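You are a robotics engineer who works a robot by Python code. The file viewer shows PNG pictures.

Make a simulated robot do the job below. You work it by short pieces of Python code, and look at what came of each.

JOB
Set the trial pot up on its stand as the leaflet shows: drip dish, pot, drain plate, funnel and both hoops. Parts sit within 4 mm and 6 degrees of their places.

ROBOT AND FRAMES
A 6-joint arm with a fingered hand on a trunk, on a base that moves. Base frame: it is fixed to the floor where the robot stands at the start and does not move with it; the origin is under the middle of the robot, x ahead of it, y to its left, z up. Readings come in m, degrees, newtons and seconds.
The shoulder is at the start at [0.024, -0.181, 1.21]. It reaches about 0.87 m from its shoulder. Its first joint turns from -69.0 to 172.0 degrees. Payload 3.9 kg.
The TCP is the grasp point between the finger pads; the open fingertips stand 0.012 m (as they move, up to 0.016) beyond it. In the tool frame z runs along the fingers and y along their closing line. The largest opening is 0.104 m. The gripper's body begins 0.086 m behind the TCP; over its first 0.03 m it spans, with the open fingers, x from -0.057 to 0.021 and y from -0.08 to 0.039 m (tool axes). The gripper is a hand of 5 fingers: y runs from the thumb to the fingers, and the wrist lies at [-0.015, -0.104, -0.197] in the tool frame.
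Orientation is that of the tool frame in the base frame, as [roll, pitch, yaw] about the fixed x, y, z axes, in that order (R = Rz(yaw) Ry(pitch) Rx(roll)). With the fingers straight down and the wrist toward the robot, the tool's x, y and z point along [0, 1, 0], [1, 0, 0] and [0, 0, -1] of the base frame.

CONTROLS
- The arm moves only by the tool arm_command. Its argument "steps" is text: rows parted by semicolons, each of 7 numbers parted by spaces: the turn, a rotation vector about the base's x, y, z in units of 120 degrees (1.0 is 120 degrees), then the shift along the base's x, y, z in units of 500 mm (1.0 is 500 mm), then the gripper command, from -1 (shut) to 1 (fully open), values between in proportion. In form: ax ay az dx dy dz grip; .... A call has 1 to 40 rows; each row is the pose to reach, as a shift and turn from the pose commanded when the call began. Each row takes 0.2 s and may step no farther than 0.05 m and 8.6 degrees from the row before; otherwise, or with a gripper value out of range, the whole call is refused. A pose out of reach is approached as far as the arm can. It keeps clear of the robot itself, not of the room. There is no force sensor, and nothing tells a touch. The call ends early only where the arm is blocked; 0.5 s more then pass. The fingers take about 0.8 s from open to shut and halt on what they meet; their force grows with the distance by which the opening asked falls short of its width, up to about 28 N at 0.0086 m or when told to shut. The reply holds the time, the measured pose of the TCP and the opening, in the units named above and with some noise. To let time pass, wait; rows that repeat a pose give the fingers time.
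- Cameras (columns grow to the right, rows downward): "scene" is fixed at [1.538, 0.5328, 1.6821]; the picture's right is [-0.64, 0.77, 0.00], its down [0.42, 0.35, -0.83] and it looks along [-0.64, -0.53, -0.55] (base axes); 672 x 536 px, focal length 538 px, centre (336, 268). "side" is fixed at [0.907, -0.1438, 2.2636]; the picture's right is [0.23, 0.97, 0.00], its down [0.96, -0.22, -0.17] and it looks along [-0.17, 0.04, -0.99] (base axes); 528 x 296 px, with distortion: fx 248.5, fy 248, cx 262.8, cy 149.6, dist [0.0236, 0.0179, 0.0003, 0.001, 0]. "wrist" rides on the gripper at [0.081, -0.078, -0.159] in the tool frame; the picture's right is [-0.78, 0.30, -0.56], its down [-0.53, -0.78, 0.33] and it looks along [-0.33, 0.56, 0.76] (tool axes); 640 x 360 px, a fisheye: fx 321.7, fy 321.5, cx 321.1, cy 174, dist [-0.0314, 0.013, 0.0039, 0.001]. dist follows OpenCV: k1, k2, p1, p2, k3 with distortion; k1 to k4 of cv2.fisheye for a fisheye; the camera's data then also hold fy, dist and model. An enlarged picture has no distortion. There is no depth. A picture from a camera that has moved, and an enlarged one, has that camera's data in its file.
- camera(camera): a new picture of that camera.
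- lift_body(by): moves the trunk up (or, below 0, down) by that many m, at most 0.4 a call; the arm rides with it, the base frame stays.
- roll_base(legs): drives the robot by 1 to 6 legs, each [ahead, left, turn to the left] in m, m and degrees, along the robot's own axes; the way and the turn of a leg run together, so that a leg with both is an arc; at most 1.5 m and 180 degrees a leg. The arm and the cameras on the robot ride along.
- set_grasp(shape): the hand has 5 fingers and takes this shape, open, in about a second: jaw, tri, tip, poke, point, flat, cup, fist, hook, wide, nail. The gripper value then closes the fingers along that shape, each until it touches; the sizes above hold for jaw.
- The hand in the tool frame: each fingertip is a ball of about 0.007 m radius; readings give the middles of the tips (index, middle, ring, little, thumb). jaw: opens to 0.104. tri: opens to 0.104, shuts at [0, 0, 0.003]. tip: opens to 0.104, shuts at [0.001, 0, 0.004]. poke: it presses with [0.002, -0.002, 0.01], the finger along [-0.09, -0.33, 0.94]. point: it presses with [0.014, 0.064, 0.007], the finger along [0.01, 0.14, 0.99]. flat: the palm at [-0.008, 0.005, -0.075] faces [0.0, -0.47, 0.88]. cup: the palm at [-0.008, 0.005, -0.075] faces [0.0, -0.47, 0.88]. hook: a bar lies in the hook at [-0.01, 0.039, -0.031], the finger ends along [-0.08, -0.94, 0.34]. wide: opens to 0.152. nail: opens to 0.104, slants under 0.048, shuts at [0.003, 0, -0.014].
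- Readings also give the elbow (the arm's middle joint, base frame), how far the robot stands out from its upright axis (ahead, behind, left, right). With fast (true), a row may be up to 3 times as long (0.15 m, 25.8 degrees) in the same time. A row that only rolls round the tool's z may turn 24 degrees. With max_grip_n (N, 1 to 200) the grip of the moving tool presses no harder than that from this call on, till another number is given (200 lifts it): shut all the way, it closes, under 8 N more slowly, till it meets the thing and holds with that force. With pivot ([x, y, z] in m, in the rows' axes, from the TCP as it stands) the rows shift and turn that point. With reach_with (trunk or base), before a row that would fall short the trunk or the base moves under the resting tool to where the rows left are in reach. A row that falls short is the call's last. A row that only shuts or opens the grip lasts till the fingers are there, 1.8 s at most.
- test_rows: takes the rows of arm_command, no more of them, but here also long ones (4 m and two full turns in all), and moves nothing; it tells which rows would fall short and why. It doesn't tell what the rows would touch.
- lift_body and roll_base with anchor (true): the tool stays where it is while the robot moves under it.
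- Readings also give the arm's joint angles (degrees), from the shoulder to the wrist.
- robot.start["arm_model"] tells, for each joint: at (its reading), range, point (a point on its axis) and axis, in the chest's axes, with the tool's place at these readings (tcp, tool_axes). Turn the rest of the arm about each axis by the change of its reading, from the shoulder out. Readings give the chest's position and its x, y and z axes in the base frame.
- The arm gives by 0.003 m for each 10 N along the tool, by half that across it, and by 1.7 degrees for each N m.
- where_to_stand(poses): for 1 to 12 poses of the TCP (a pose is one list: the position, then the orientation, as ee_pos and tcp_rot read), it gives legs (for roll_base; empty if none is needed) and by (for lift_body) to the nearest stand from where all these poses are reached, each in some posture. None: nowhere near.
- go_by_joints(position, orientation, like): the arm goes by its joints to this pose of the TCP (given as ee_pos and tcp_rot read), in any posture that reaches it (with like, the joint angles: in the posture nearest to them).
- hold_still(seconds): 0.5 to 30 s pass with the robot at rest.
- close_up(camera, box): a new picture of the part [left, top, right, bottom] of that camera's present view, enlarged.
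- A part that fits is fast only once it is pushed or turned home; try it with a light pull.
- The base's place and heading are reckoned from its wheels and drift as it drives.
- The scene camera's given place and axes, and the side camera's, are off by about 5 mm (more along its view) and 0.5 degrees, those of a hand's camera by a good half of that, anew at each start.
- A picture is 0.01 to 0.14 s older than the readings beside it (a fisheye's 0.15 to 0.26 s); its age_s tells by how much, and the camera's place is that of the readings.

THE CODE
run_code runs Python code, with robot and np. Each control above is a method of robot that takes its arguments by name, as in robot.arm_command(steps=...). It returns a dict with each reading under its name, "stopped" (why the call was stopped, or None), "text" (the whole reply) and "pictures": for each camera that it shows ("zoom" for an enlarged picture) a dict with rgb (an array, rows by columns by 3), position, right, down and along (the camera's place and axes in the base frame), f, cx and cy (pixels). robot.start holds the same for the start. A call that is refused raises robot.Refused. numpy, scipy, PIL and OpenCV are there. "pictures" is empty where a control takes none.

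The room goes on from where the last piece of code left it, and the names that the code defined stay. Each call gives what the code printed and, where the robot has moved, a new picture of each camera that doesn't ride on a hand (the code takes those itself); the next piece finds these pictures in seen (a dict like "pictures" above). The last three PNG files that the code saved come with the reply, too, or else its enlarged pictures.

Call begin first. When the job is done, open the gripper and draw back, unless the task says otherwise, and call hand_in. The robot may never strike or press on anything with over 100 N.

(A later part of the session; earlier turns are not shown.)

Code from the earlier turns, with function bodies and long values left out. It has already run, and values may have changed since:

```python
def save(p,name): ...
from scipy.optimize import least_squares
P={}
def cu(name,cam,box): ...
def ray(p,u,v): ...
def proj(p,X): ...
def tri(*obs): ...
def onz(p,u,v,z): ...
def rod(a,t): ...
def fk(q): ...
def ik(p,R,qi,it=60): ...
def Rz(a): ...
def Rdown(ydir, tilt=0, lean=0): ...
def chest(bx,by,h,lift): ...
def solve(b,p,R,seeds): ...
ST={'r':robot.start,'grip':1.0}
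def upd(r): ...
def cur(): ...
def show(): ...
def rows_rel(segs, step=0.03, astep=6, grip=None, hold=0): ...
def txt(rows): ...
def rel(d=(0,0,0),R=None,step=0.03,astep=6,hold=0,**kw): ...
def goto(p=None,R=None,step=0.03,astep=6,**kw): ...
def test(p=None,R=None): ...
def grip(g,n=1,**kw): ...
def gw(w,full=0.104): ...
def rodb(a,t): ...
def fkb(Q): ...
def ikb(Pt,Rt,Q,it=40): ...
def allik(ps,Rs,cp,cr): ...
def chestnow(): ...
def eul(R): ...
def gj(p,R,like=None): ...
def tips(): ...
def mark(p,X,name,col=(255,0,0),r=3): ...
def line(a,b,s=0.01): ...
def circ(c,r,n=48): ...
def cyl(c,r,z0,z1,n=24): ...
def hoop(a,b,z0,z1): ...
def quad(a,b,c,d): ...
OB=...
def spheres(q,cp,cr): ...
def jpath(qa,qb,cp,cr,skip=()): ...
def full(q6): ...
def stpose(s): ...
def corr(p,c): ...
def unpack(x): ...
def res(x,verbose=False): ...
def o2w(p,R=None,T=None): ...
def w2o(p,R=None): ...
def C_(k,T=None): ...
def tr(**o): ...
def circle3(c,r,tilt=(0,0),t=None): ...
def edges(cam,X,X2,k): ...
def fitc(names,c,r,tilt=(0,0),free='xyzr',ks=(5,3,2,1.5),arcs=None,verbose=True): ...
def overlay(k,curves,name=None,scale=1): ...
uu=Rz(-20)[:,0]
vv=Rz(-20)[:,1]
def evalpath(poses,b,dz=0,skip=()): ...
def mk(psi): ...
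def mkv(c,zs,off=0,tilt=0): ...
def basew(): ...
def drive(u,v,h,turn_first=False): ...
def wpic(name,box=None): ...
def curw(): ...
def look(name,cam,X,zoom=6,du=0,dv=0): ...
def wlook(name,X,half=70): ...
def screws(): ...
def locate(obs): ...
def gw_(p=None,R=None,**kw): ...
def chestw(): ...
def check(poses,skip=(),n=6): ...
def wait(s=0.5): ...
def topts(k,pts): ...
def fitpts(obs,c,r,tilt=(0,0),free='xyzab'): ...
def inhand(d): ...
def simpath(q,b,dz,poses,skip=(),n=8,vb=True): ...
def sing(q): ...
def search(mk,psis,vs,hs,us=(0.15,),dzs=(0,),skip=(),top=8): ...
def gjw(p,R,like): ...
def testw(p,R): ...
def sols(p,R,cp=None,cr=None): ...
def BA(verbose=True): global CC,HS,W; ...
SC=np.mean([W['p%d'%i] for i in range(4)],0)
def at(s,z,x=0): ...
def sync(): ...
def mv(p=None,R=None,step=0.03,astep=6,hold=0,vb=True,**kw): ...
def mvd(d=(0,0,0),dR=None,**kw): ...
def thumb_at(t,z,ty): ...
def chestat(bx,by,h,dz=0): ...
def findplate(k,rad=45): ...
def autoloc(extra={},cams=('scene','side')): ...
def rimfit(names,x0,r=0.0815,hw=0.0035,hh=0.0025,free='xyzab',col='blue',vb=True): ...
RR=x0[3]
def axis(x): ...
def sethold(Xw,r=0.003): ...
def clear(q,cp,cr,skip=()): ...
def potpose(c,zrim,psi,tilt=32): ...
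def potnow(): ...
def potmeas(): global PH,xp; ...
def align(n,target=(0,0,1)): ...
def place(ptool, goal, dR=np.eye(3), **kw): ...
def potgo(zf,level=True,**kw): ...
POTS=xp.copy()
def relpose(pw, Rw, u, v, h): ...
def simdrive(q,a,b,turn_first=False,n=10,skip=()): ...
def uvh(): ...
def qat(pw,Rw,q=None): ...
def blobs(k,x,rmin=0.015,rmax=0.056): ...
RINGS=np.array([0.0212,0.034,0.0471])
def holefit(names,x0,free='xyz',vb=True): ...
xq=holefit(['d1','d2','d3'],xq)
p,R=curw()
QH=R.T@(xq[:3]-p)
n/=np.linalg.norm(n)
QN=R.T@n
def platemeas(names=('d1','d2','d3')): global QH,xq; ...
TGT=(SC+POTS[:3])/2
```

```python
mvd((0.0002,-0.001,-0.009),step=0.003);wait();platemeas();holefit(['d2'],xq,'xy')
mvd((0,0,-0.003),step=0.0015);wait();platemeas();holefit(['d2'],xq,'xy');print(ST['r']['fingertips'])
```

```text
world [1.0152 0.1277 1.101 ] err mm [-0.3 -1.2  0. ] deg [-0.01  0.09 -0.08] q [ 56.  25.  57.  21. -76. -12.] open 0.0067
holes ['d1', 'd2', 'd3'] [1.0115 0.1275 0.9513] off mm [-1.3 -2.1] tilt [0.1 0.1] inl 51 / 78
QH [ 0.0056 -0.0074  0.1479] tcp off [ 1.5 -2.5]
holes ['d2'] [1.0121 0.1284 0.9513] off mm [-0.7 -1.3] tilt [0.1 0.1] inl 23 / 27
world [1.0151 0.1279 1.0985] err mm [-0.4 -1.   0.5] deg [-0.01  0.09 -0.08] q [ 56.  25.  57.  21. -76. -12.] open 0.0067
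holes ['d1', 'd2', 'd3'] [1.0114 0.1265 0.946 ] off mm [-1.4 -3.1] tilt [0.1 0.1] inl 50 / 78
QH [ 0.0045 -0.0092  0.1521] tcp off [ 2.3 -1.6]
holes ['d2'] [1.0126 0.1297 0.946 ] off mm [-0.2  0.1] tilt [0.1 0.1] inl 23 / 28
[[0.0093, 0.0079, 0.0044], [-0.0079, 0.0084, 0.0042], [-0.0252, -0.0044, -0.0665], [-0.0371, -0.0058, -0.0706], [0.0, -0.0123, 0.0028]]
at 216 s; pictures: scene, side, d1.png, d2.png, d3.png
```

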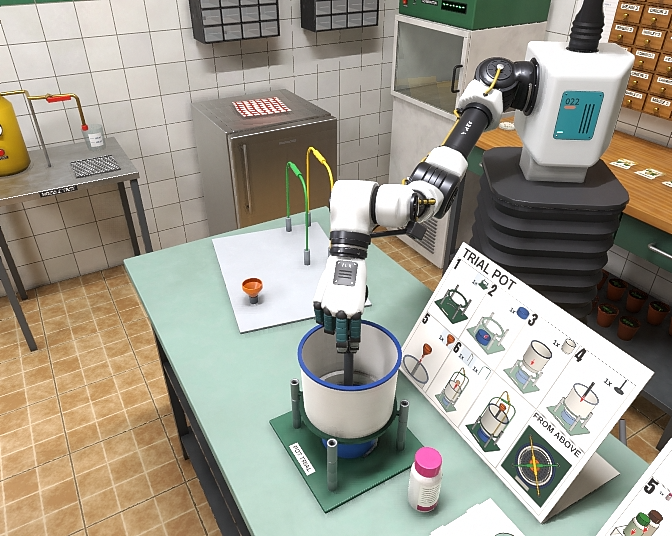

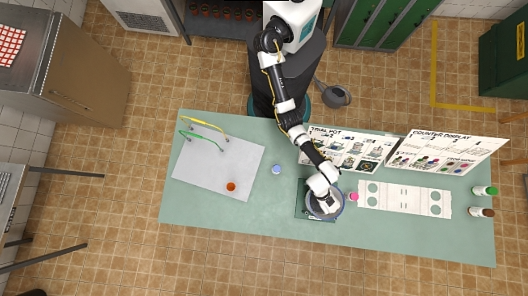

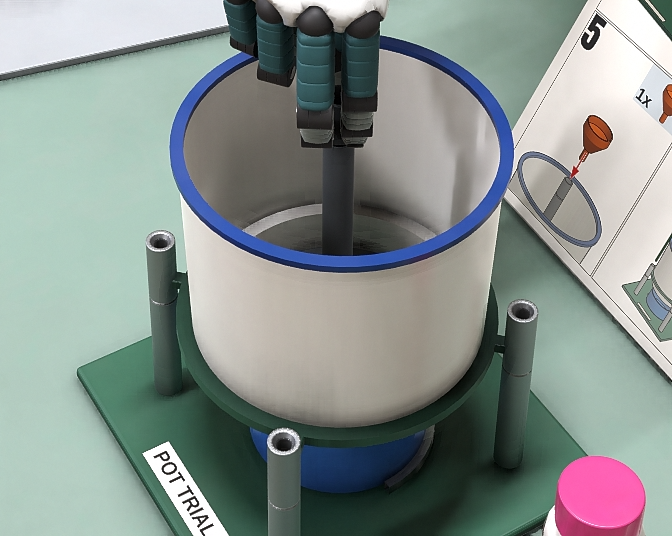

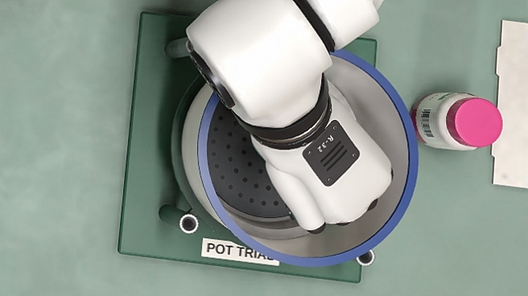

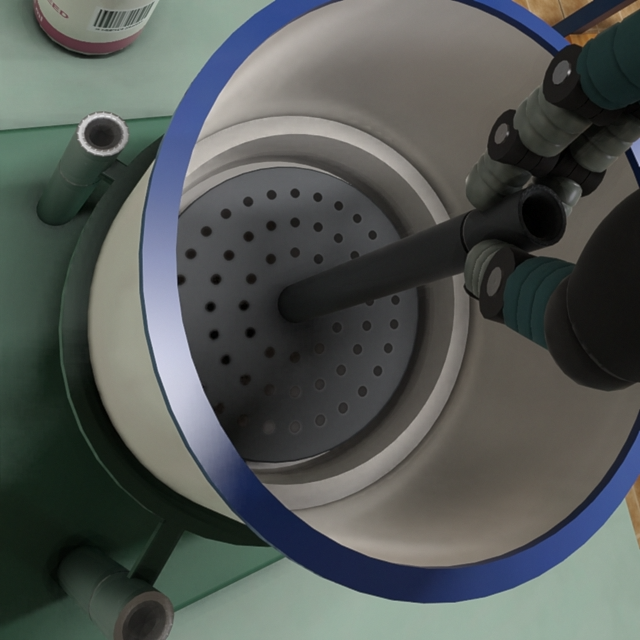

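```python
mvd((0.0005,0.0005,-0.002),step=0.001);wait();print(curw()[0]);wlook('d0',xq[:3]+[0,0,0.06],110)
grip(-0.8,2);grip(-0.6,2);grip(-0.25,2);sethold(None);print(ST['r']['opening'])
mvd((0,0,0.04),step=0.01);mvd((-0.045,-0.06,0.09),step=0.03);wait()
look('d1','scene',(SC[0],SC[1],1.08),5);look('d2','side',(SC[0],SC[1],1.02),6)
```

```text
world [1.0147 0.1288 1.0967] err mm [-1.3 -0.6  0.7] deg [-0.01  0.09 -0.18] q [ 56.  25.  57.  21. -76. -12.] open 0.0067
[1.0147 0.1289 1.0966]
0.0394
world [1.0154 0.1284 1.1368] err mm [-0.6 -1.   0.8] deg [-0.01  0.09 -0.08] q [ 59.  25.  58.  20. -80. -12.] open 0.0394
world [0.9702 0.0708 1.2264] err mm [-0.7  1.4  0.4] deg [ 0.07  0.14 -0.08] q [ 58.  35.  77.  30. -98.  -7.] open 0.0394
at 223 s; pictures: scene, side, d0.png, d1.png, d2.png
```

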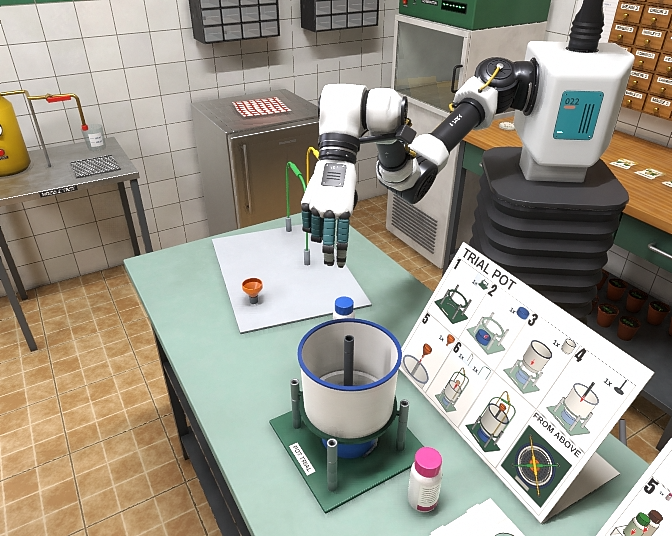

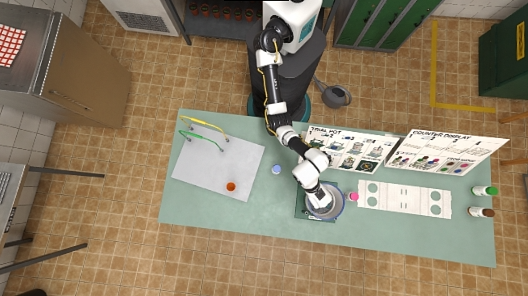

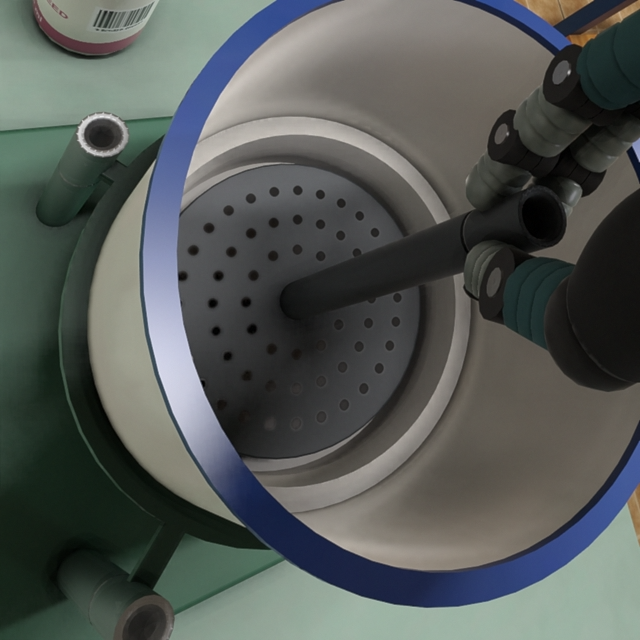

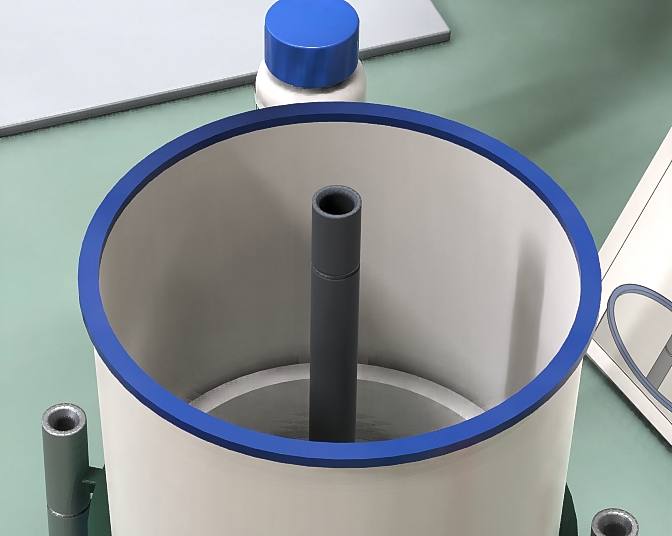

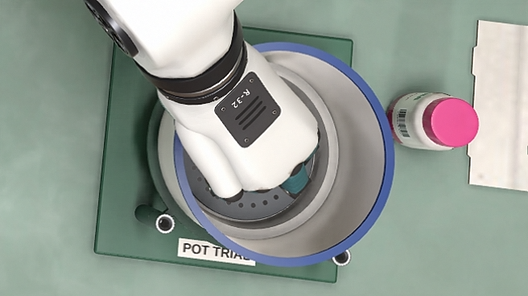

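```python
P['tubeS']=P['d1']
FU=np.array([0.8375,-0.309,0.921])
look('f1','scene',FU-[0,0,0.02]);look('f2','side',FU)
xf=fitc(['f1','f2','kG3'],FU,0.025,ks=(4,3,2,1.5));overlay('f1',[circle3(xf[:3],xf[3]),circle3(xf[:3]-[0,0,0.012],xf[3]),circle3([*xf[:2],0.8685],0.011),circle3([*xf[:2],0.888],0.011)],'f1');overlay('f2',[circle3(xf[:3],xf[3])],'f2')
OB['tube']=cyl(SC,0.008,1.0,1.113,6)
print('pick');r1=search(mkv(xf[:3],(0.918,1.0,1.1,1.2)),[-40,-20,0,20],[0.0,0.1,0.2,0.28],[-20,-10,0,10,20,30],us=(0.15,),skip=('funnel',),top=6)
print('place');r2=search(mkv(SC,(1.14,1.18,1.22)),[10,25,40,55],[0.1,0.2,0.28],[20,30,40,50,60],skip=('pot','tube'),top=6)
```

```text
c [ 0.8372 -0.3083  0.9231] r 0.0240 tilt [0. 0.] n 273 med 0.49
pick
1.59 -40 0.15 0.28 0 0 24 (0.088, 'table') sv -0.056 [44, 23, 40, -1, -52, 29] [61, 27, 63, 1, -91, 20]
1.57 -20 0.15 0.28 0 0 25 (0.063, 'yellow') sv -0.052 [44, 26, 41, 19, -51, 0] [61, 32, 64, 17, -90, 3]
1.45 -40 0.15 0.2 0 0 22 (0.069, 'yellow') sv -0.065 [44, 15, 42, -10, -55, 36] [62, 18, 64, -7, -93, 24]
1.29 -40 0.15 0.28 10 0 19 (0.063, 'yellow') sv -0.072 [28, 36, 56, 10, -58, 37] [48, 46, 76, 16, -96, 29]
1.18 -40 0.15 0.1 0 0 20 (0.047, 'yellow') sv -0.055 [49, 5, 35, -21, -55, 45] [65, 6, 59, -17, -92, 29]
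1.05 -20 0.15 0.2 0 0 23 (0.042, 'yellow') sv -0.068 [43, 19, 46, 9, -54, 9] [61, 22, 67, 9, -92, 7]
place
1.76 10 0.15 0.1 60 0 26 (0.095, 'leaf') sv -0.057 [46, 49, 61, 19, -81, 25] [60, 47, 58, 13, -89, 19]
1.75 10 0.15 0.2 30 0 27 (0.07, 'leaf') sv -0.056 [67, 15, 44, 1, -75, 9] [76, 14, 42, -1, -81, 7]
1.72 25 0.15 0.1 60 0 28 (0.114, 'leaf') sv -0.052 [45, 52, 61, 31, -78, 10] [60, 50, 58, 25, -87, 5]
1.72 10 0.15 0.1 50 0 27 (0.087, 'leaf') sv -0.052 [63, 31, 45, 5, -75, 16] [73, 31, 42, 1, -81, 13]
1.69 40 0.15 0.2 40 0 25 (0.079, 'leaf') sv -0.056 [60, 34, 54, 31, -82, -19] [71, 33, 51, 27, -90, -20]
1.60 25 0.15 0.28 20 0 28 (0.064, 'leaf') sv -0.055 [67, 13, 46, 14, -78, -14] [76, 13, 43, 13, -84, -13]
at 223 s; pictures: f1.png, f2.png
```

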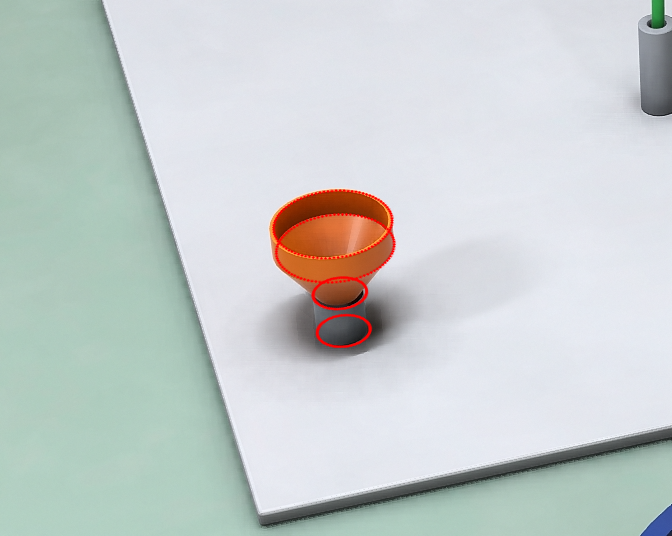

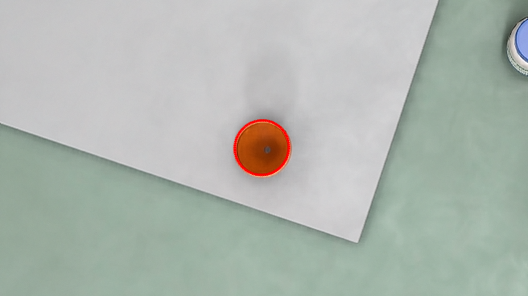

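```python
FU=np.array([0.8377,-0.3087,0.923]);Rf=Rdown(-30)
simdrive(ST['r']['joint angles'],uvh(),(0.15,0.24,2));r=drive(0.15,0.24,2);sync();grip(0.45,2)
look('t1','scene',(SC[0],SC[1],1.1));look('t2','side',(SC[0],SC[1],1.02))
assert check([((FU[0],FU[1],1.2),Rf),((FU[0],FU[1],0.92),Rf)],skip=('funnel',))
mv((FU[0],FU[1],1.2),Rf);mv((FU[0],FU[1],0.97),Rf);wait();autoloc();wlook('d3',FU,110);overlay('d3',[o2w(tips()),circle3(FU,0.025)],'d3')
save(P['t1'],'t1.png');save(P['t2'],'t2.png');overlay('d3',[o2w(tips()),circle3(FU,0.025)],'d3');
```

```text
drive clearance (0.091, 'leaf') ends at [ 0.8204 -0.2892  1.2324]
t 225.2 pos [0.8239, -0.3001, 1.2266] rot [177.9, 1.6, 89.0] open 0.0394 q [57.5, 34.7, 0.0, 77.2, 29.8, -97.4, -6.6] elbow [0.4935, -0.1946, 1.2229] base [0.2269, 0.1634, 2.1] trunk [-0.449, 0.009]
base u,v,h 0.1521 0.2365 2.41
margin 19 (0.058, 'yellow') [ 39.  24.   0.  50.   6. -56.  21.]
world [ 0.8391 -0.3098  1.1998] err mm [ 1.4 -1.1 -0.2] deg [ 0.32  0.16 -0.09] q [ 59.  28.  69.   7. -94.  15.] open 0.0737
world [ 0.8378 -0.3086  0.9686] err mm [ 0.1  0.1 -1.4] deg [0.27 0.07 0.01] q [ 39.  26.  59.   7. -65.  21.] open 0.0735
L_scene shift [-3.5  0.1] score 0.36
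L_side shift [-2.7  1. ] score 0.56
L_side [[-0.0, 0.0], [-0.0, 0.0], [0.0, -0.0], [0.0, -0.0]]
T [-0.0019  0.0034  0.3045] tcp moved [ 0.0003 -0.0022  0.    ]
at 231 s; pictures: scene, side, t1.png, t2.png, d3.png
```

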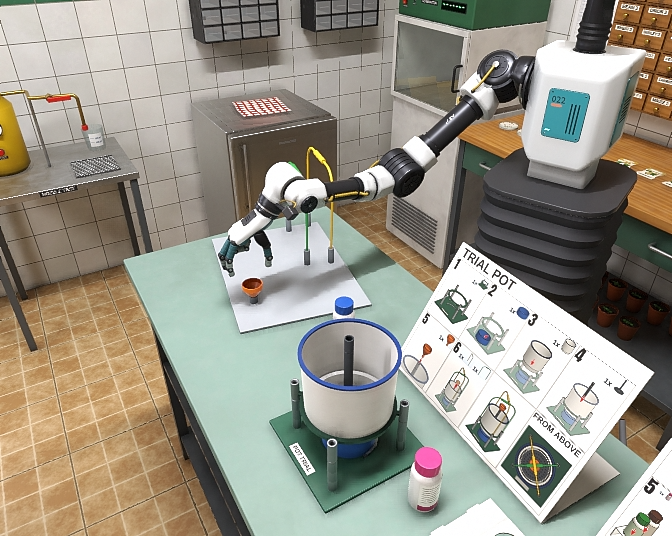

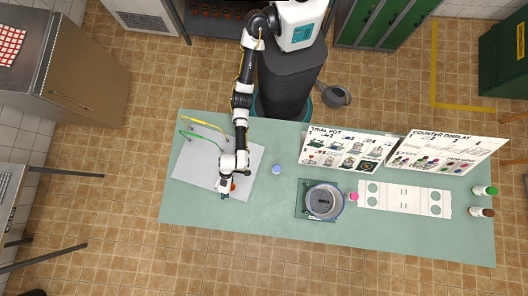

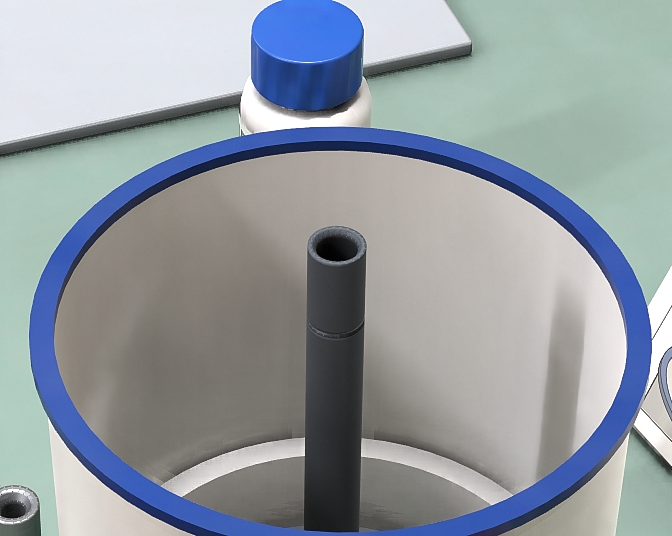

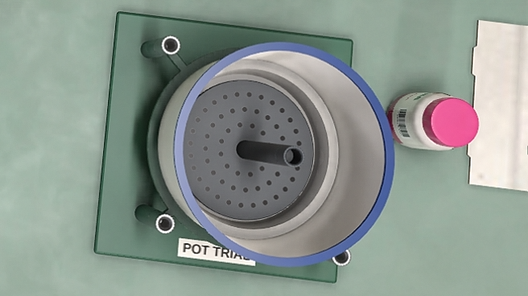

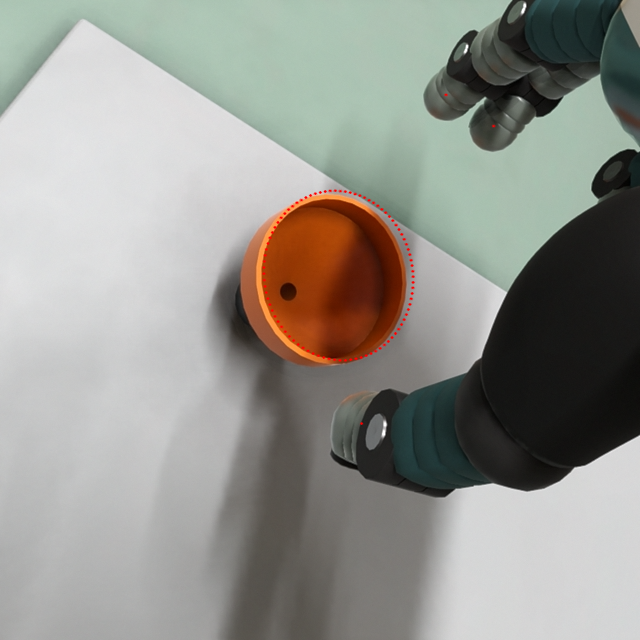

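```python
TT,e=tr(t1=(337,245),t2=(293,157));print('tube top',TT,e,((TT-SC)*1000)[:2])
xq=holefit(['t2'],[TT[0],TT[1],TT[2]-0.1658,0.06,0,0],'xy');rimfit(['t1','t2'],POTS,r=RR)
place(np.zeros(3),(FU[0],FU[1],0.94),step=0.01);place(np.zeros(3),(FU[0],FU[1],0.9205),step=0.006);wait()
look('d0','scene',FU)
grip(0.15,2,max_grip_n=8);grip(-1,3);print(ST['r']['opening'],ST['r']['fingertips'])
mvd((0,0,0.045),step=0.005);wait(0.8);print(ST['r']['opening'],ST['r']['fingertips'])
look('d1','scene',FU+[0,0,0.02]);wlook('d3',FU+[0,0,0.03],90);
```

```text
tube top [1.015  0.1299 1.1101] [0.0004, 0.0004] [2.1855 0.2843]
holes ['t2'] [1.0145 0.1305 0.9443] off mm [1.7 0.9] tilt [0. 0.] inl 56 / 59
rim [1.013  0.1304 1.0799] r 0.0818 tilt [ 0.18 -0.1 ] n [100, 120] med 0.22
world [ 0.8399 -0.3095  0.9412] err mm [ 2.4 -0.8  0.3] deg [0.14 0.04 0.11] q [ 38.  24.  55.   6. -60.  21.] open 0.0735
world [ 0.8364 -0.3087  0.9217] err mm [ 1.1 -0.8  1.5] deg [0.14 0.04 0.01] q [ 38.  24.  52.   6. -57.  21.] open 0.0735
0.0431 [[0.009, 0.0284, 0.0039], [-0.0088, 0.0269, 0.0038], [-0.0251, -0.0065, -0.0603], [-0.0354, -0.0074, -0.0659], [0.0002, -0.0297, 0.0026]]
world [ 0.837  -0.3091  0.964 ] err mm [ 1.7 -1.2 -1.2] deg [0.14 0.04 0.01] q [ 38.  25.  59.   7. -65.  21.] open 0.0427
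0.0427 [[0.009, 0.0284, 0.0039], [-0.0088, 0.0269, 0.0038], [-0.025, -0.0037, -0.0664], [-0.0374, -0.0061, -0.07], [0.0002, -0.0297, 0.0026]]
at 239 s; pictures: scene, side, d0.png, d1.png, d3.png
```

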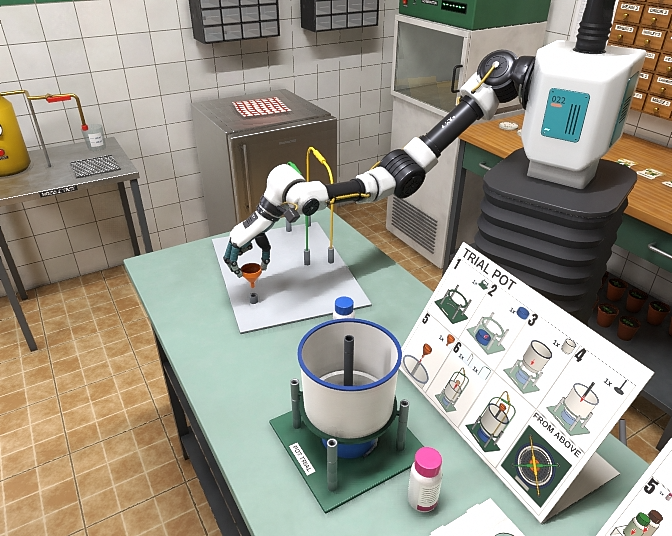

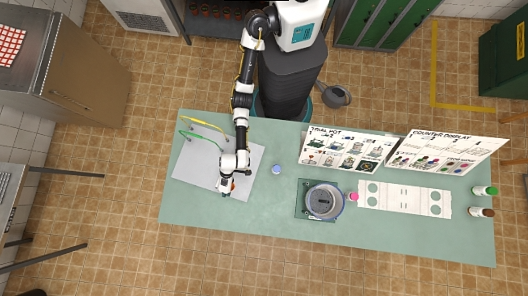

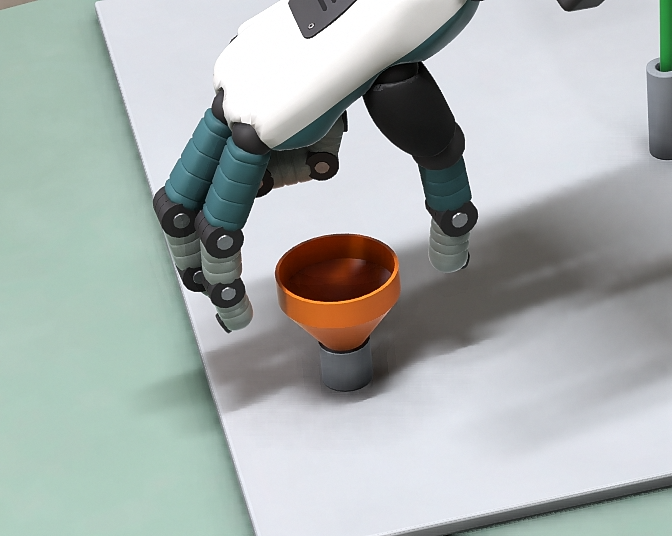

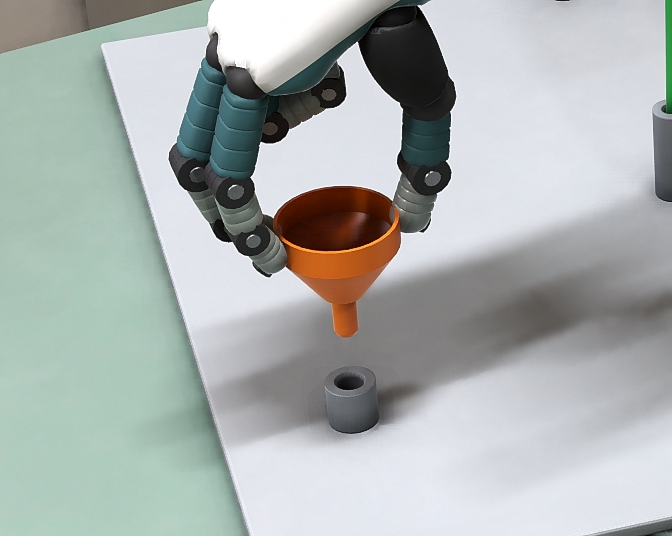

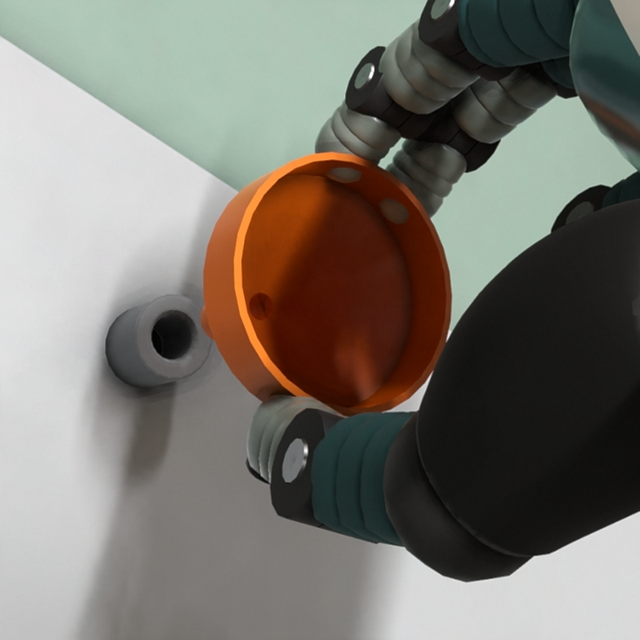

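```python
del OB['funnel']
p,R=curw();look('d2','side',p)
x=fitpts({'d1':[(274,222),(400,216),(337,186),(337,251)],'d3':[(234,260),(335,152),(452,290),(350,414)]},p+[0,0,0.002],0.025,free='xyzab')
o,dr=ray(C_('d1'),345.5,331);n=axis(x)
A=np.array([dr,n]).T;s=np.linalg.lstsq(A,x[:3]-o,rcond=None)[0];tip=o+dr*s[0];print('tip',tip,'len',s[1],'miss',np.linalg.norm(tip+n*s[1]-x[:3]),inhand(x),R.T@(tip-p))
print('holder',tr(d1=(350,381),d3=(172,334)))
FH=inhand(x);FT=R.T@(tip-p);sethold(np.vstack([circle3(x[:3],0.025),line(x[:3],tip)]),0.005)
goal=(0.15,0.22,33);Rs=Rdown(15);b=goal[0]*uu+goal[1]*vv
print([(round(m),c,round(sing(qs[0]),3),round(sing(qs[-1]),3)) for m,c,qs in evalpath(mkv(SC,(1.14,1.18,1.24))(15),(b[0],b[1],goal[2]),0,('pot','tube'))])
p_,R_=relpose((SC[0],SC[1],1.23),Rs,*goal);print(p_)
check([((p[0],p[1],1.2),Rf),(p_,R_)]);q=qat(p_,R_,qat((p[0],p[1],1.2),Rf));simdrive(q,uvh(),goal)
```

```text
pts fit [ 0.8368 -0.3061  0.9675  0.025 ] tilt [ 0.54 -1.17] res [ 2.6 -3.1  2.  -3.6  2.2 -2.2 -1.4 -0.5]
tip [ 0.8392 -0.3066  0.9146] len 0.052946907910964965 miss 0.0016527826848554614 (array([ 0.0025, -0.0017, -0.0036]), array([-0.0167, -0.0147, -0.9998])) [0.0031 0.0007 0.0493]
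holder (array([ 0.8382, -0.3066,  0.8882]), [0.0012, 0.0012])
[(27, (0.049, 'leaf'), np.float64(-0.077), np.float64(-0.069))]
[ 0.8967 -0.2596  1.23  ]
margin 21 (0.061, 'yellow') [ 72.  21.   0.  52.   7. -87.   2.]
drive clearance (0.065, 'h_tube') ends at [1.0145 0.1281 1.2324]
at 239 s; pictures: d2.png
```

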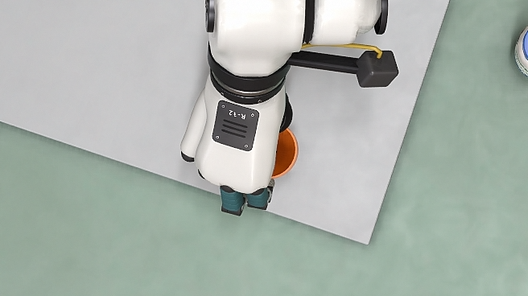

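```python
mv((p[0],p[1],1.2),Rf,step=0.025);mv(p_,R_,step=0.02,astep=4)
r=drive(*goal);sync();wait();autoloc()
FT=np.array([0.001,0.0,0.0493])
place(FT,TT+[0,0,0.028],step=0.012);wait(0.8);print(ST['r']['fingertips'])
look('d1','scene',TT+[0,0,0.035]);look('d2','side',TT);wlook('d3',TT+[0,0,0.04],75);
```

```text
world [ 0.8384 -0.309   1.1992] err mm [ 1.3 -0.  -0.8] deg [0.14 0.04 0.  ] q [ 59.  28.  70.   7. -94.  15.] open 0.0427
world [ 0.8974 -0.2609  1.23  ] err mm [ 0.7 -1.3  0. ] deg [ 0.16 -0.15 -0.  ] q [ 72.  21.  52.   6. -88.   2.] open 0.0427
t 245.6 pos [1.0188, 0.1202, 1.23] rot [-179.9, 0.0, 104.7] open 0.0427 q [72.3, 21.2, 0.0, 51.6, 6.3, -87.7, 1.6] elbow [0.645, 0.0694, 1.2822] base [0.2149, 0.1578, 32.3] trunk [-0.449, 0.009]
base u,v,h 0.1438 0.2251 32.6
L_scene shift [11.9  4.7] score 0.67
L_side shift [ 0.9 -2.7] score 0.46
L_scene [[-0.2, -0.3], [0.2, -0.1], [-0.2, 0.1], [0.2, 0.2]]
T [-0.0018  0.0078  0.2577] tcp moved [0.0002 0.0036 0.    ]
world [1.0151 0.127  1.1863] err mm [-0.  -1.5 -1. ] deg [ 0.03 -0.1   0.  ] q [ 66.  22.  55.   8. -85.   3.] open 0.043
[[0.009, 0.0284, 0.0039], [-0.0092, 0.0271, 0.0034], [-0.025, -0.0037, -0.0664], [-0.0374, -0.0061, -0.07], [-0.001, -0.0301, 0.0029]]
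at 248 s; pictures: scene, side, d1.png, d2.png, d3.png
```

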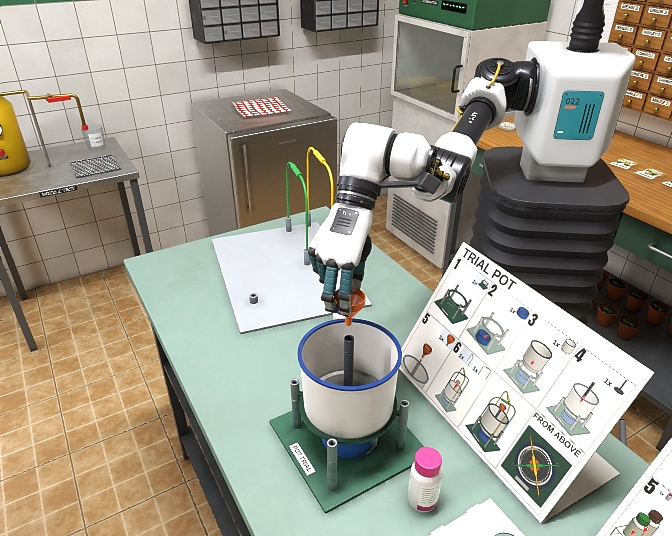

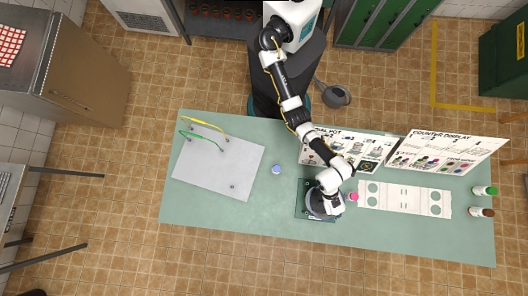

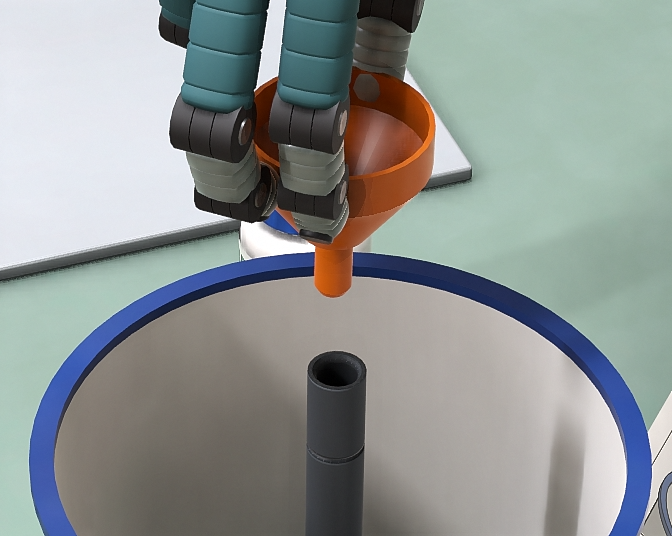

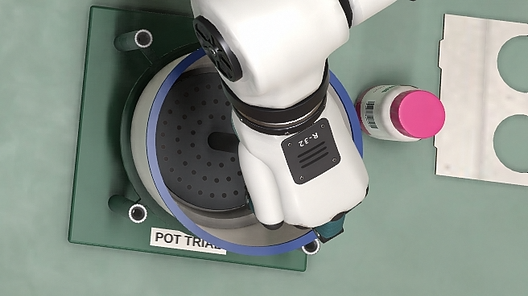

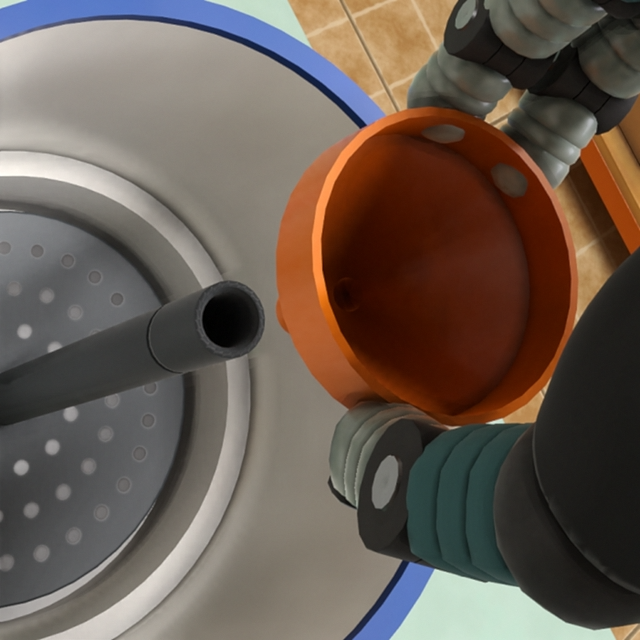

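```python
def shifted(k,X,uv):
    cam=C_(k);o,d=ray(cam,*uv);e=(X-o)-d*((X-o)@d);cam['position']=cam['position']+e;return cam,e
c1,e1=shifted('d1',TT,(337,370));c3,e3=shifted('d3',TT,(230,319));print(e1,e3)
tip,e=tri((c1,333,287),(c3,298,311));print('tip-TT',(tip-TT)*1000,e)
th,e=tri((c1,334,232),(c3,346,294));print('throat-TT',(th-TT)*1000,e)
def lateral(cam,X,uv):
    # horizontal offset of the seen point from the vertical through X, across the view: returns unit direction and amount
    o,d=ray(cam,*uv);n=np.cross(d,[0,0,1.]);n/=np.linalg.norm(n);return n,(o-X)@n
n1,a1=lateral(c1,TT,(333,287));n3,a3=lateral(c3,TT,(346,294));n3b,a3b=lateral(c3,TT,(298,311));print(n1,a1,n3,a3,a3b)
off=np.linalg.solve([n1[:2],n3[:2]],[a1,(a3+a3b)/2]);print('off',off*1000)
p,R=curw();print('by model',(p+R@FT-TT)*1000)
```

```text
[ 0.0003 -0.0003 -0.0001] [-0.0007 -0.0007 -0.0001]
tip-TT [-0.7983 -2.763  26.8547] [0.0002, 0.0002]
throat-TT [-0.6935 -2.6855 45.4441] [0.0001, 0.0001]
[-0.6134  0.7897  0.    ] -0.0015365534238415406 [-0.5268 -0.85    0.    ] 0.0027339889591518865 0.002875534299853369
off [-0.9696 -2.6988]
by model [-0.1813 -2.0456 26.9328]
at 248 s; pictures: none, as the robot has not moved
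```

```python
FT=R.T@(tip-p);print(FT)
def servo(ptool,goal,tol=0.0006,n=5,gain=0.8):
    for i in range(n):
        p,R=curw();e=np.array(goal)-(p+R@ptool)
        if np.linalg.norm(e)<tol: break
        mvd(e*gain,step=0.004,vb=False,hold=1)
    p,R=curw();print('servo left mm',((p+R@ptool-goal)*1000).round(1),'iters',i)
place(FT,TT+[0,0,0.016],step=0.004);servo(FT,TT+[0,0,0.016]);wait()
look('d1','scene',TT+[0,0,0.035]);wlook('d3',TT+[0,0,0.03],75)
print(proj(C_('d1'),[TT,TT+[0,0,0.016]]),proj(C_('d3'),[TT,TT+[0,0,0.016],TT+[0,0,0.0346]]))
```

```text
[ 0.0005 -0.0008  0.0494]
world [1.015  0.1304 1.175 ] err mm [-0.9 -0.9 -1.4] deg [ 0. -0. -0.] q [ 65.  22.  55.   8. -84.   3.] open 0.043
servo left mm [-1.4 -0.8 -0. ] iters 4
[[335.3957 370.3003]
 [336.3922 324.403 ]] [[252.5854 317.3037]
 [289.5152 304.7809]
 [337.6    288.4755]]
at 254 s; pictures: scene, side, d1.png, d3.png
```

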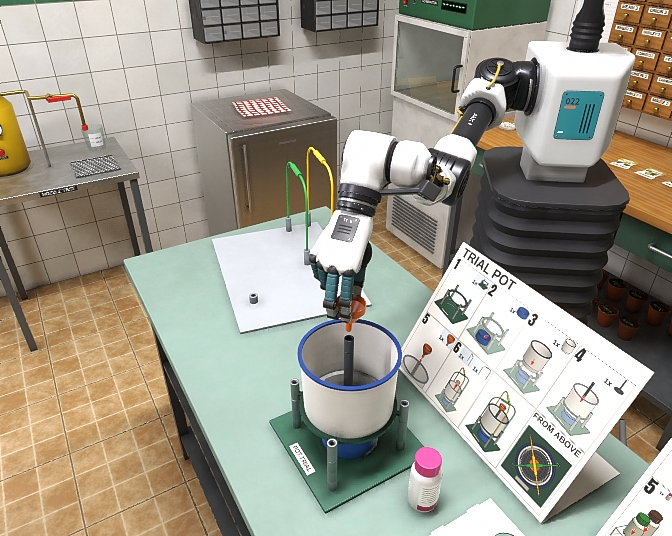

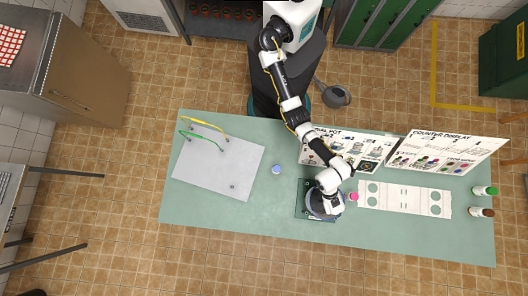

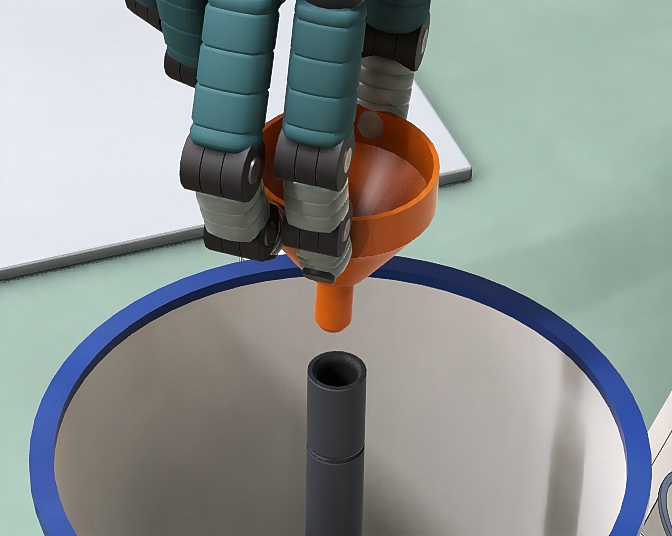

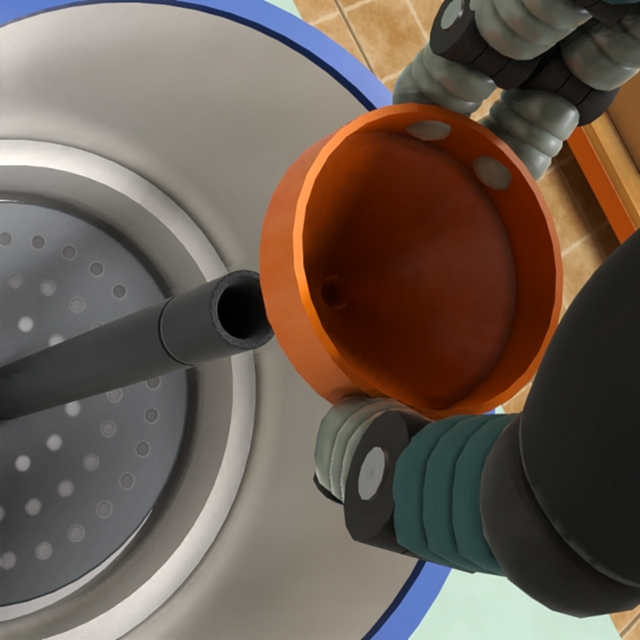

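```python
def funoff(tube1,tip1,tube3,thr3):
    c1,_=shifted('d1',TT,tube1);c3,_=shifted('d3',TT,tube3) if tube3 else (C_('d3'),0)
    n1,a1=lateral(c1,TT,tip1);n3,a3=lateral(c3,TT,thr3);off=np.linalg.solve([n1[:2],n3[:2]],[a1,a3]);print('lat',a1*1000,a3*1000,'off',off*1000);return off
off=funoff((337,370),(333.5,322),(246,310),(332,292));p,R=curw();print(p,ST['r']['fingertips'])
FT=R.T@(np.r_[TT[:2]+off,p[2]-0.0494]-p);print(FT)
place(FT,TT+[0,0,0.006],step=0.003,hold=2);wait();p,R=curw();print((p+R@FT-TT)*1000)
look('d1','scene',TT+[0,0,0.035]);wlook('d3',TT+[0,0,0.02],75);
```

```text
lat -1.2106383663309657 2.0645784703626493 off [-0.6435 -2.0317]
[1.0146 0.1289 1.1755] [[0.009, 0.0284, 0.0039], [-0.0078, 0.0264, 0.003], [-0.025, -0.0037, -0.0664], [-0.0374, -0.0061, -0.07], [0.0001, -0.0297, 0.0022]]
[-0.0009 -0.0005  0.0494]
world [1.0154 0.1305 1.1663] err mm [-0.8 -0.1  0.9] deg [ 0.  -0.  -0.1] q [ 64.  22.  56.   9. -83.   3.] open 0.0409
[ 0.1506 -0.3287  6.7327]
at 255 s; pictures: scene, side, d1.png, d3.png
```

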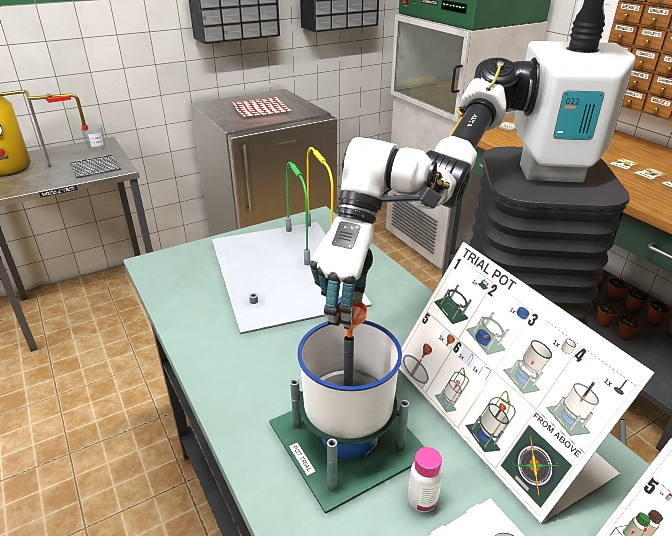

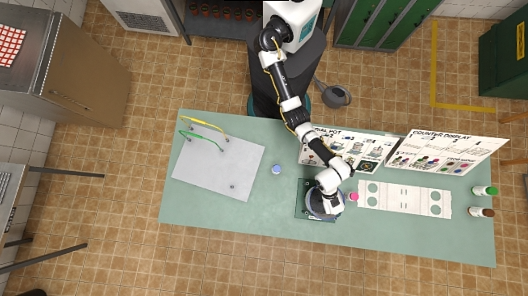

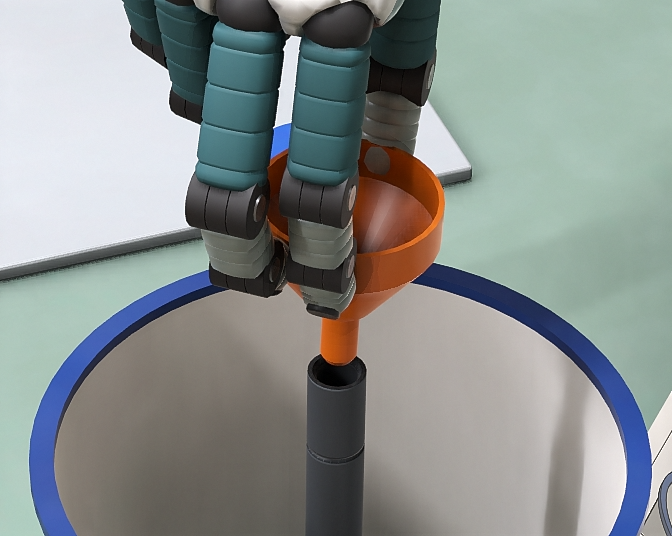

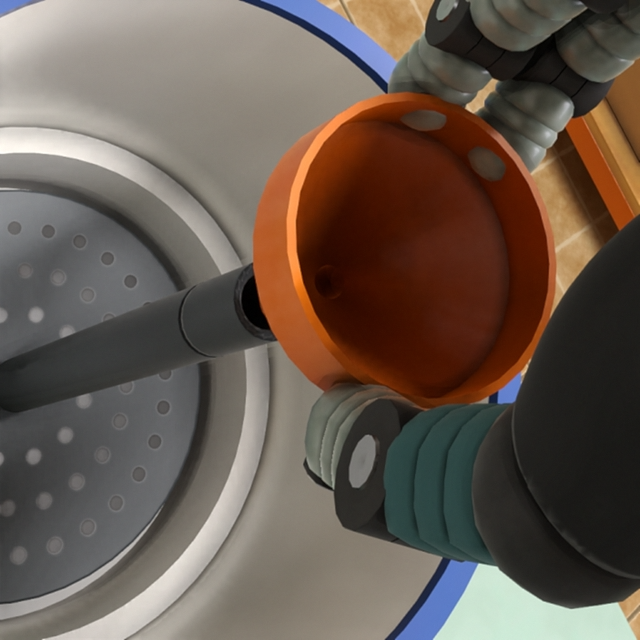

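```python
mvd((0,0,-0.014),step=0.002);wait();p,R=curw();print((p+R@FT-TT)*1000,ST['r']['fingertips'])
look('d1','scene',TT+[0,0,0.035]);wlook('d3',TT+[0,0,0.01],75);
```

```text
world [1.015  0.1308 1.1513] err mm [-1.2  0.2 -0.1] deg [ 0.03 -0.1  -0.1 ] q [ 62.  22.  56.   9. -82.   4.] open 0.0417
[-0.2687 -0.1083 -8.1681] [[0.009, 0.0284, 0.0039], [-0.0086, 0.0278, 0.0046], [-0.025, -0.0037, -0.0664], [-0.0374, -0.0061, -0.07], [-0.0001, -0.0306, 0.003]]
at 258 s; pictures: scene, side, d1.png, d3.png
```

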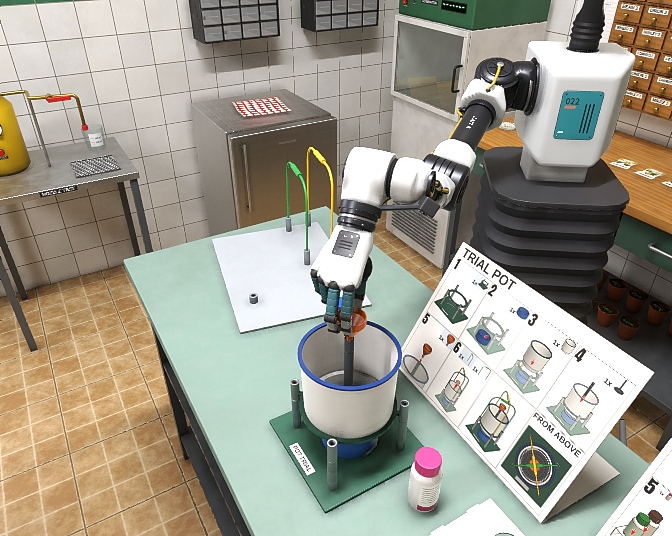

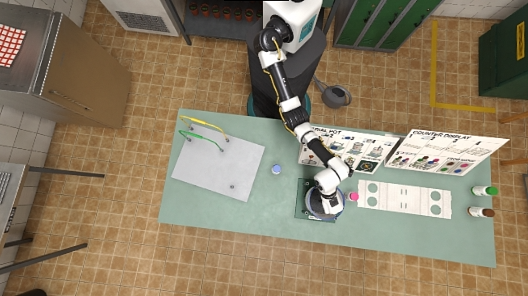

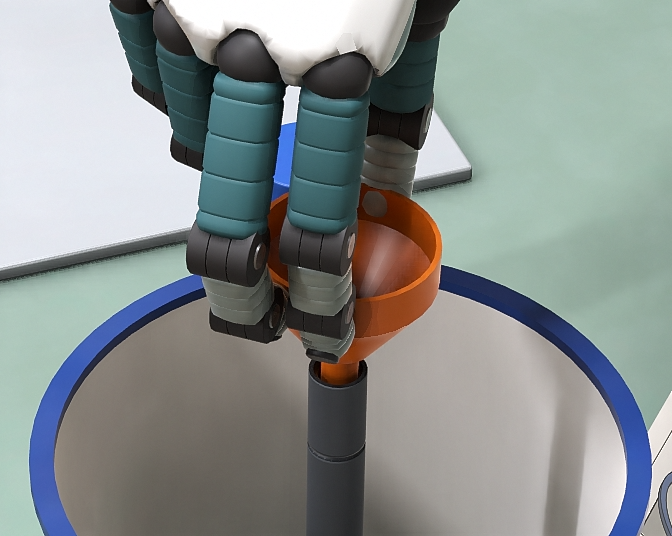

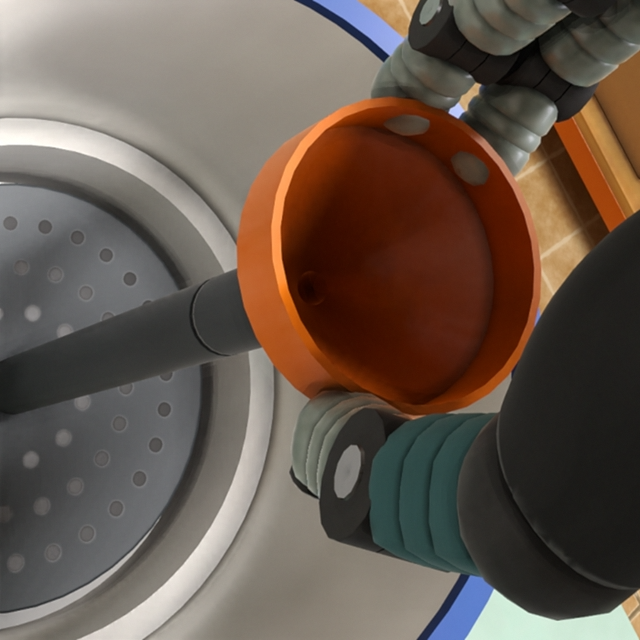

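```python
mvd((0.0005,-0.0007,-0.0105),step=0.0015);wait();p,R=curw();print((p+R@FT-TT)*1000,ST['r']['fingertips'])
look('d0','scene',TT+[0,0,0.035])
grip(-0.1,2);print(ST['r']['opening']);grip(0.1,2);grip(0.4,2);sethold(None);print(ST['r']['opening'])
mvd((0,0,0.04),step=0.008);mvd((-0.04,-0.07,0.06),step=0.025);wait()
look('d1','scene',TT+[0,0,0.02]);wlook('d3',TT+[0,0,0.01],90);
```

```text
world [1.0161 0.1294 1.142 ] err mm [-0.6 -0.5  1.1] deg [ 0.03 -0.1  -0.1 ] q [ 61.  22.  56.   9. -81.   4.] open 0.0414
[  0.9376  -1.5029 -17.5681] [[0.009, 0.0284, 0.0039], [-0.0086, 0.0278, 0.0046], [-0.025, -0.0037, -0.0664], [-0.0374, -0.0061, -0.07], [-0.0001, -0.0306, 0.003]]
0.0468
0.0711
world [1.0142 0.131  1.1797] err mm [-2.5  1.1 -1.2] deg [ 0.03 -0.1  -0.  ] q [ 65.  22.  55.   8. -84.   3.] open 0.0711
world [0.9757 0.06   1.2405] err mm [-1.   0.1 -0.4] deg [ 0.03 -0.1  -0.1 ] q [  62.   32.   73.   18. -100.    4.] open 0.0711
at 267 s; pictures: scene, side, d0.png, d1.png, d3.png
```

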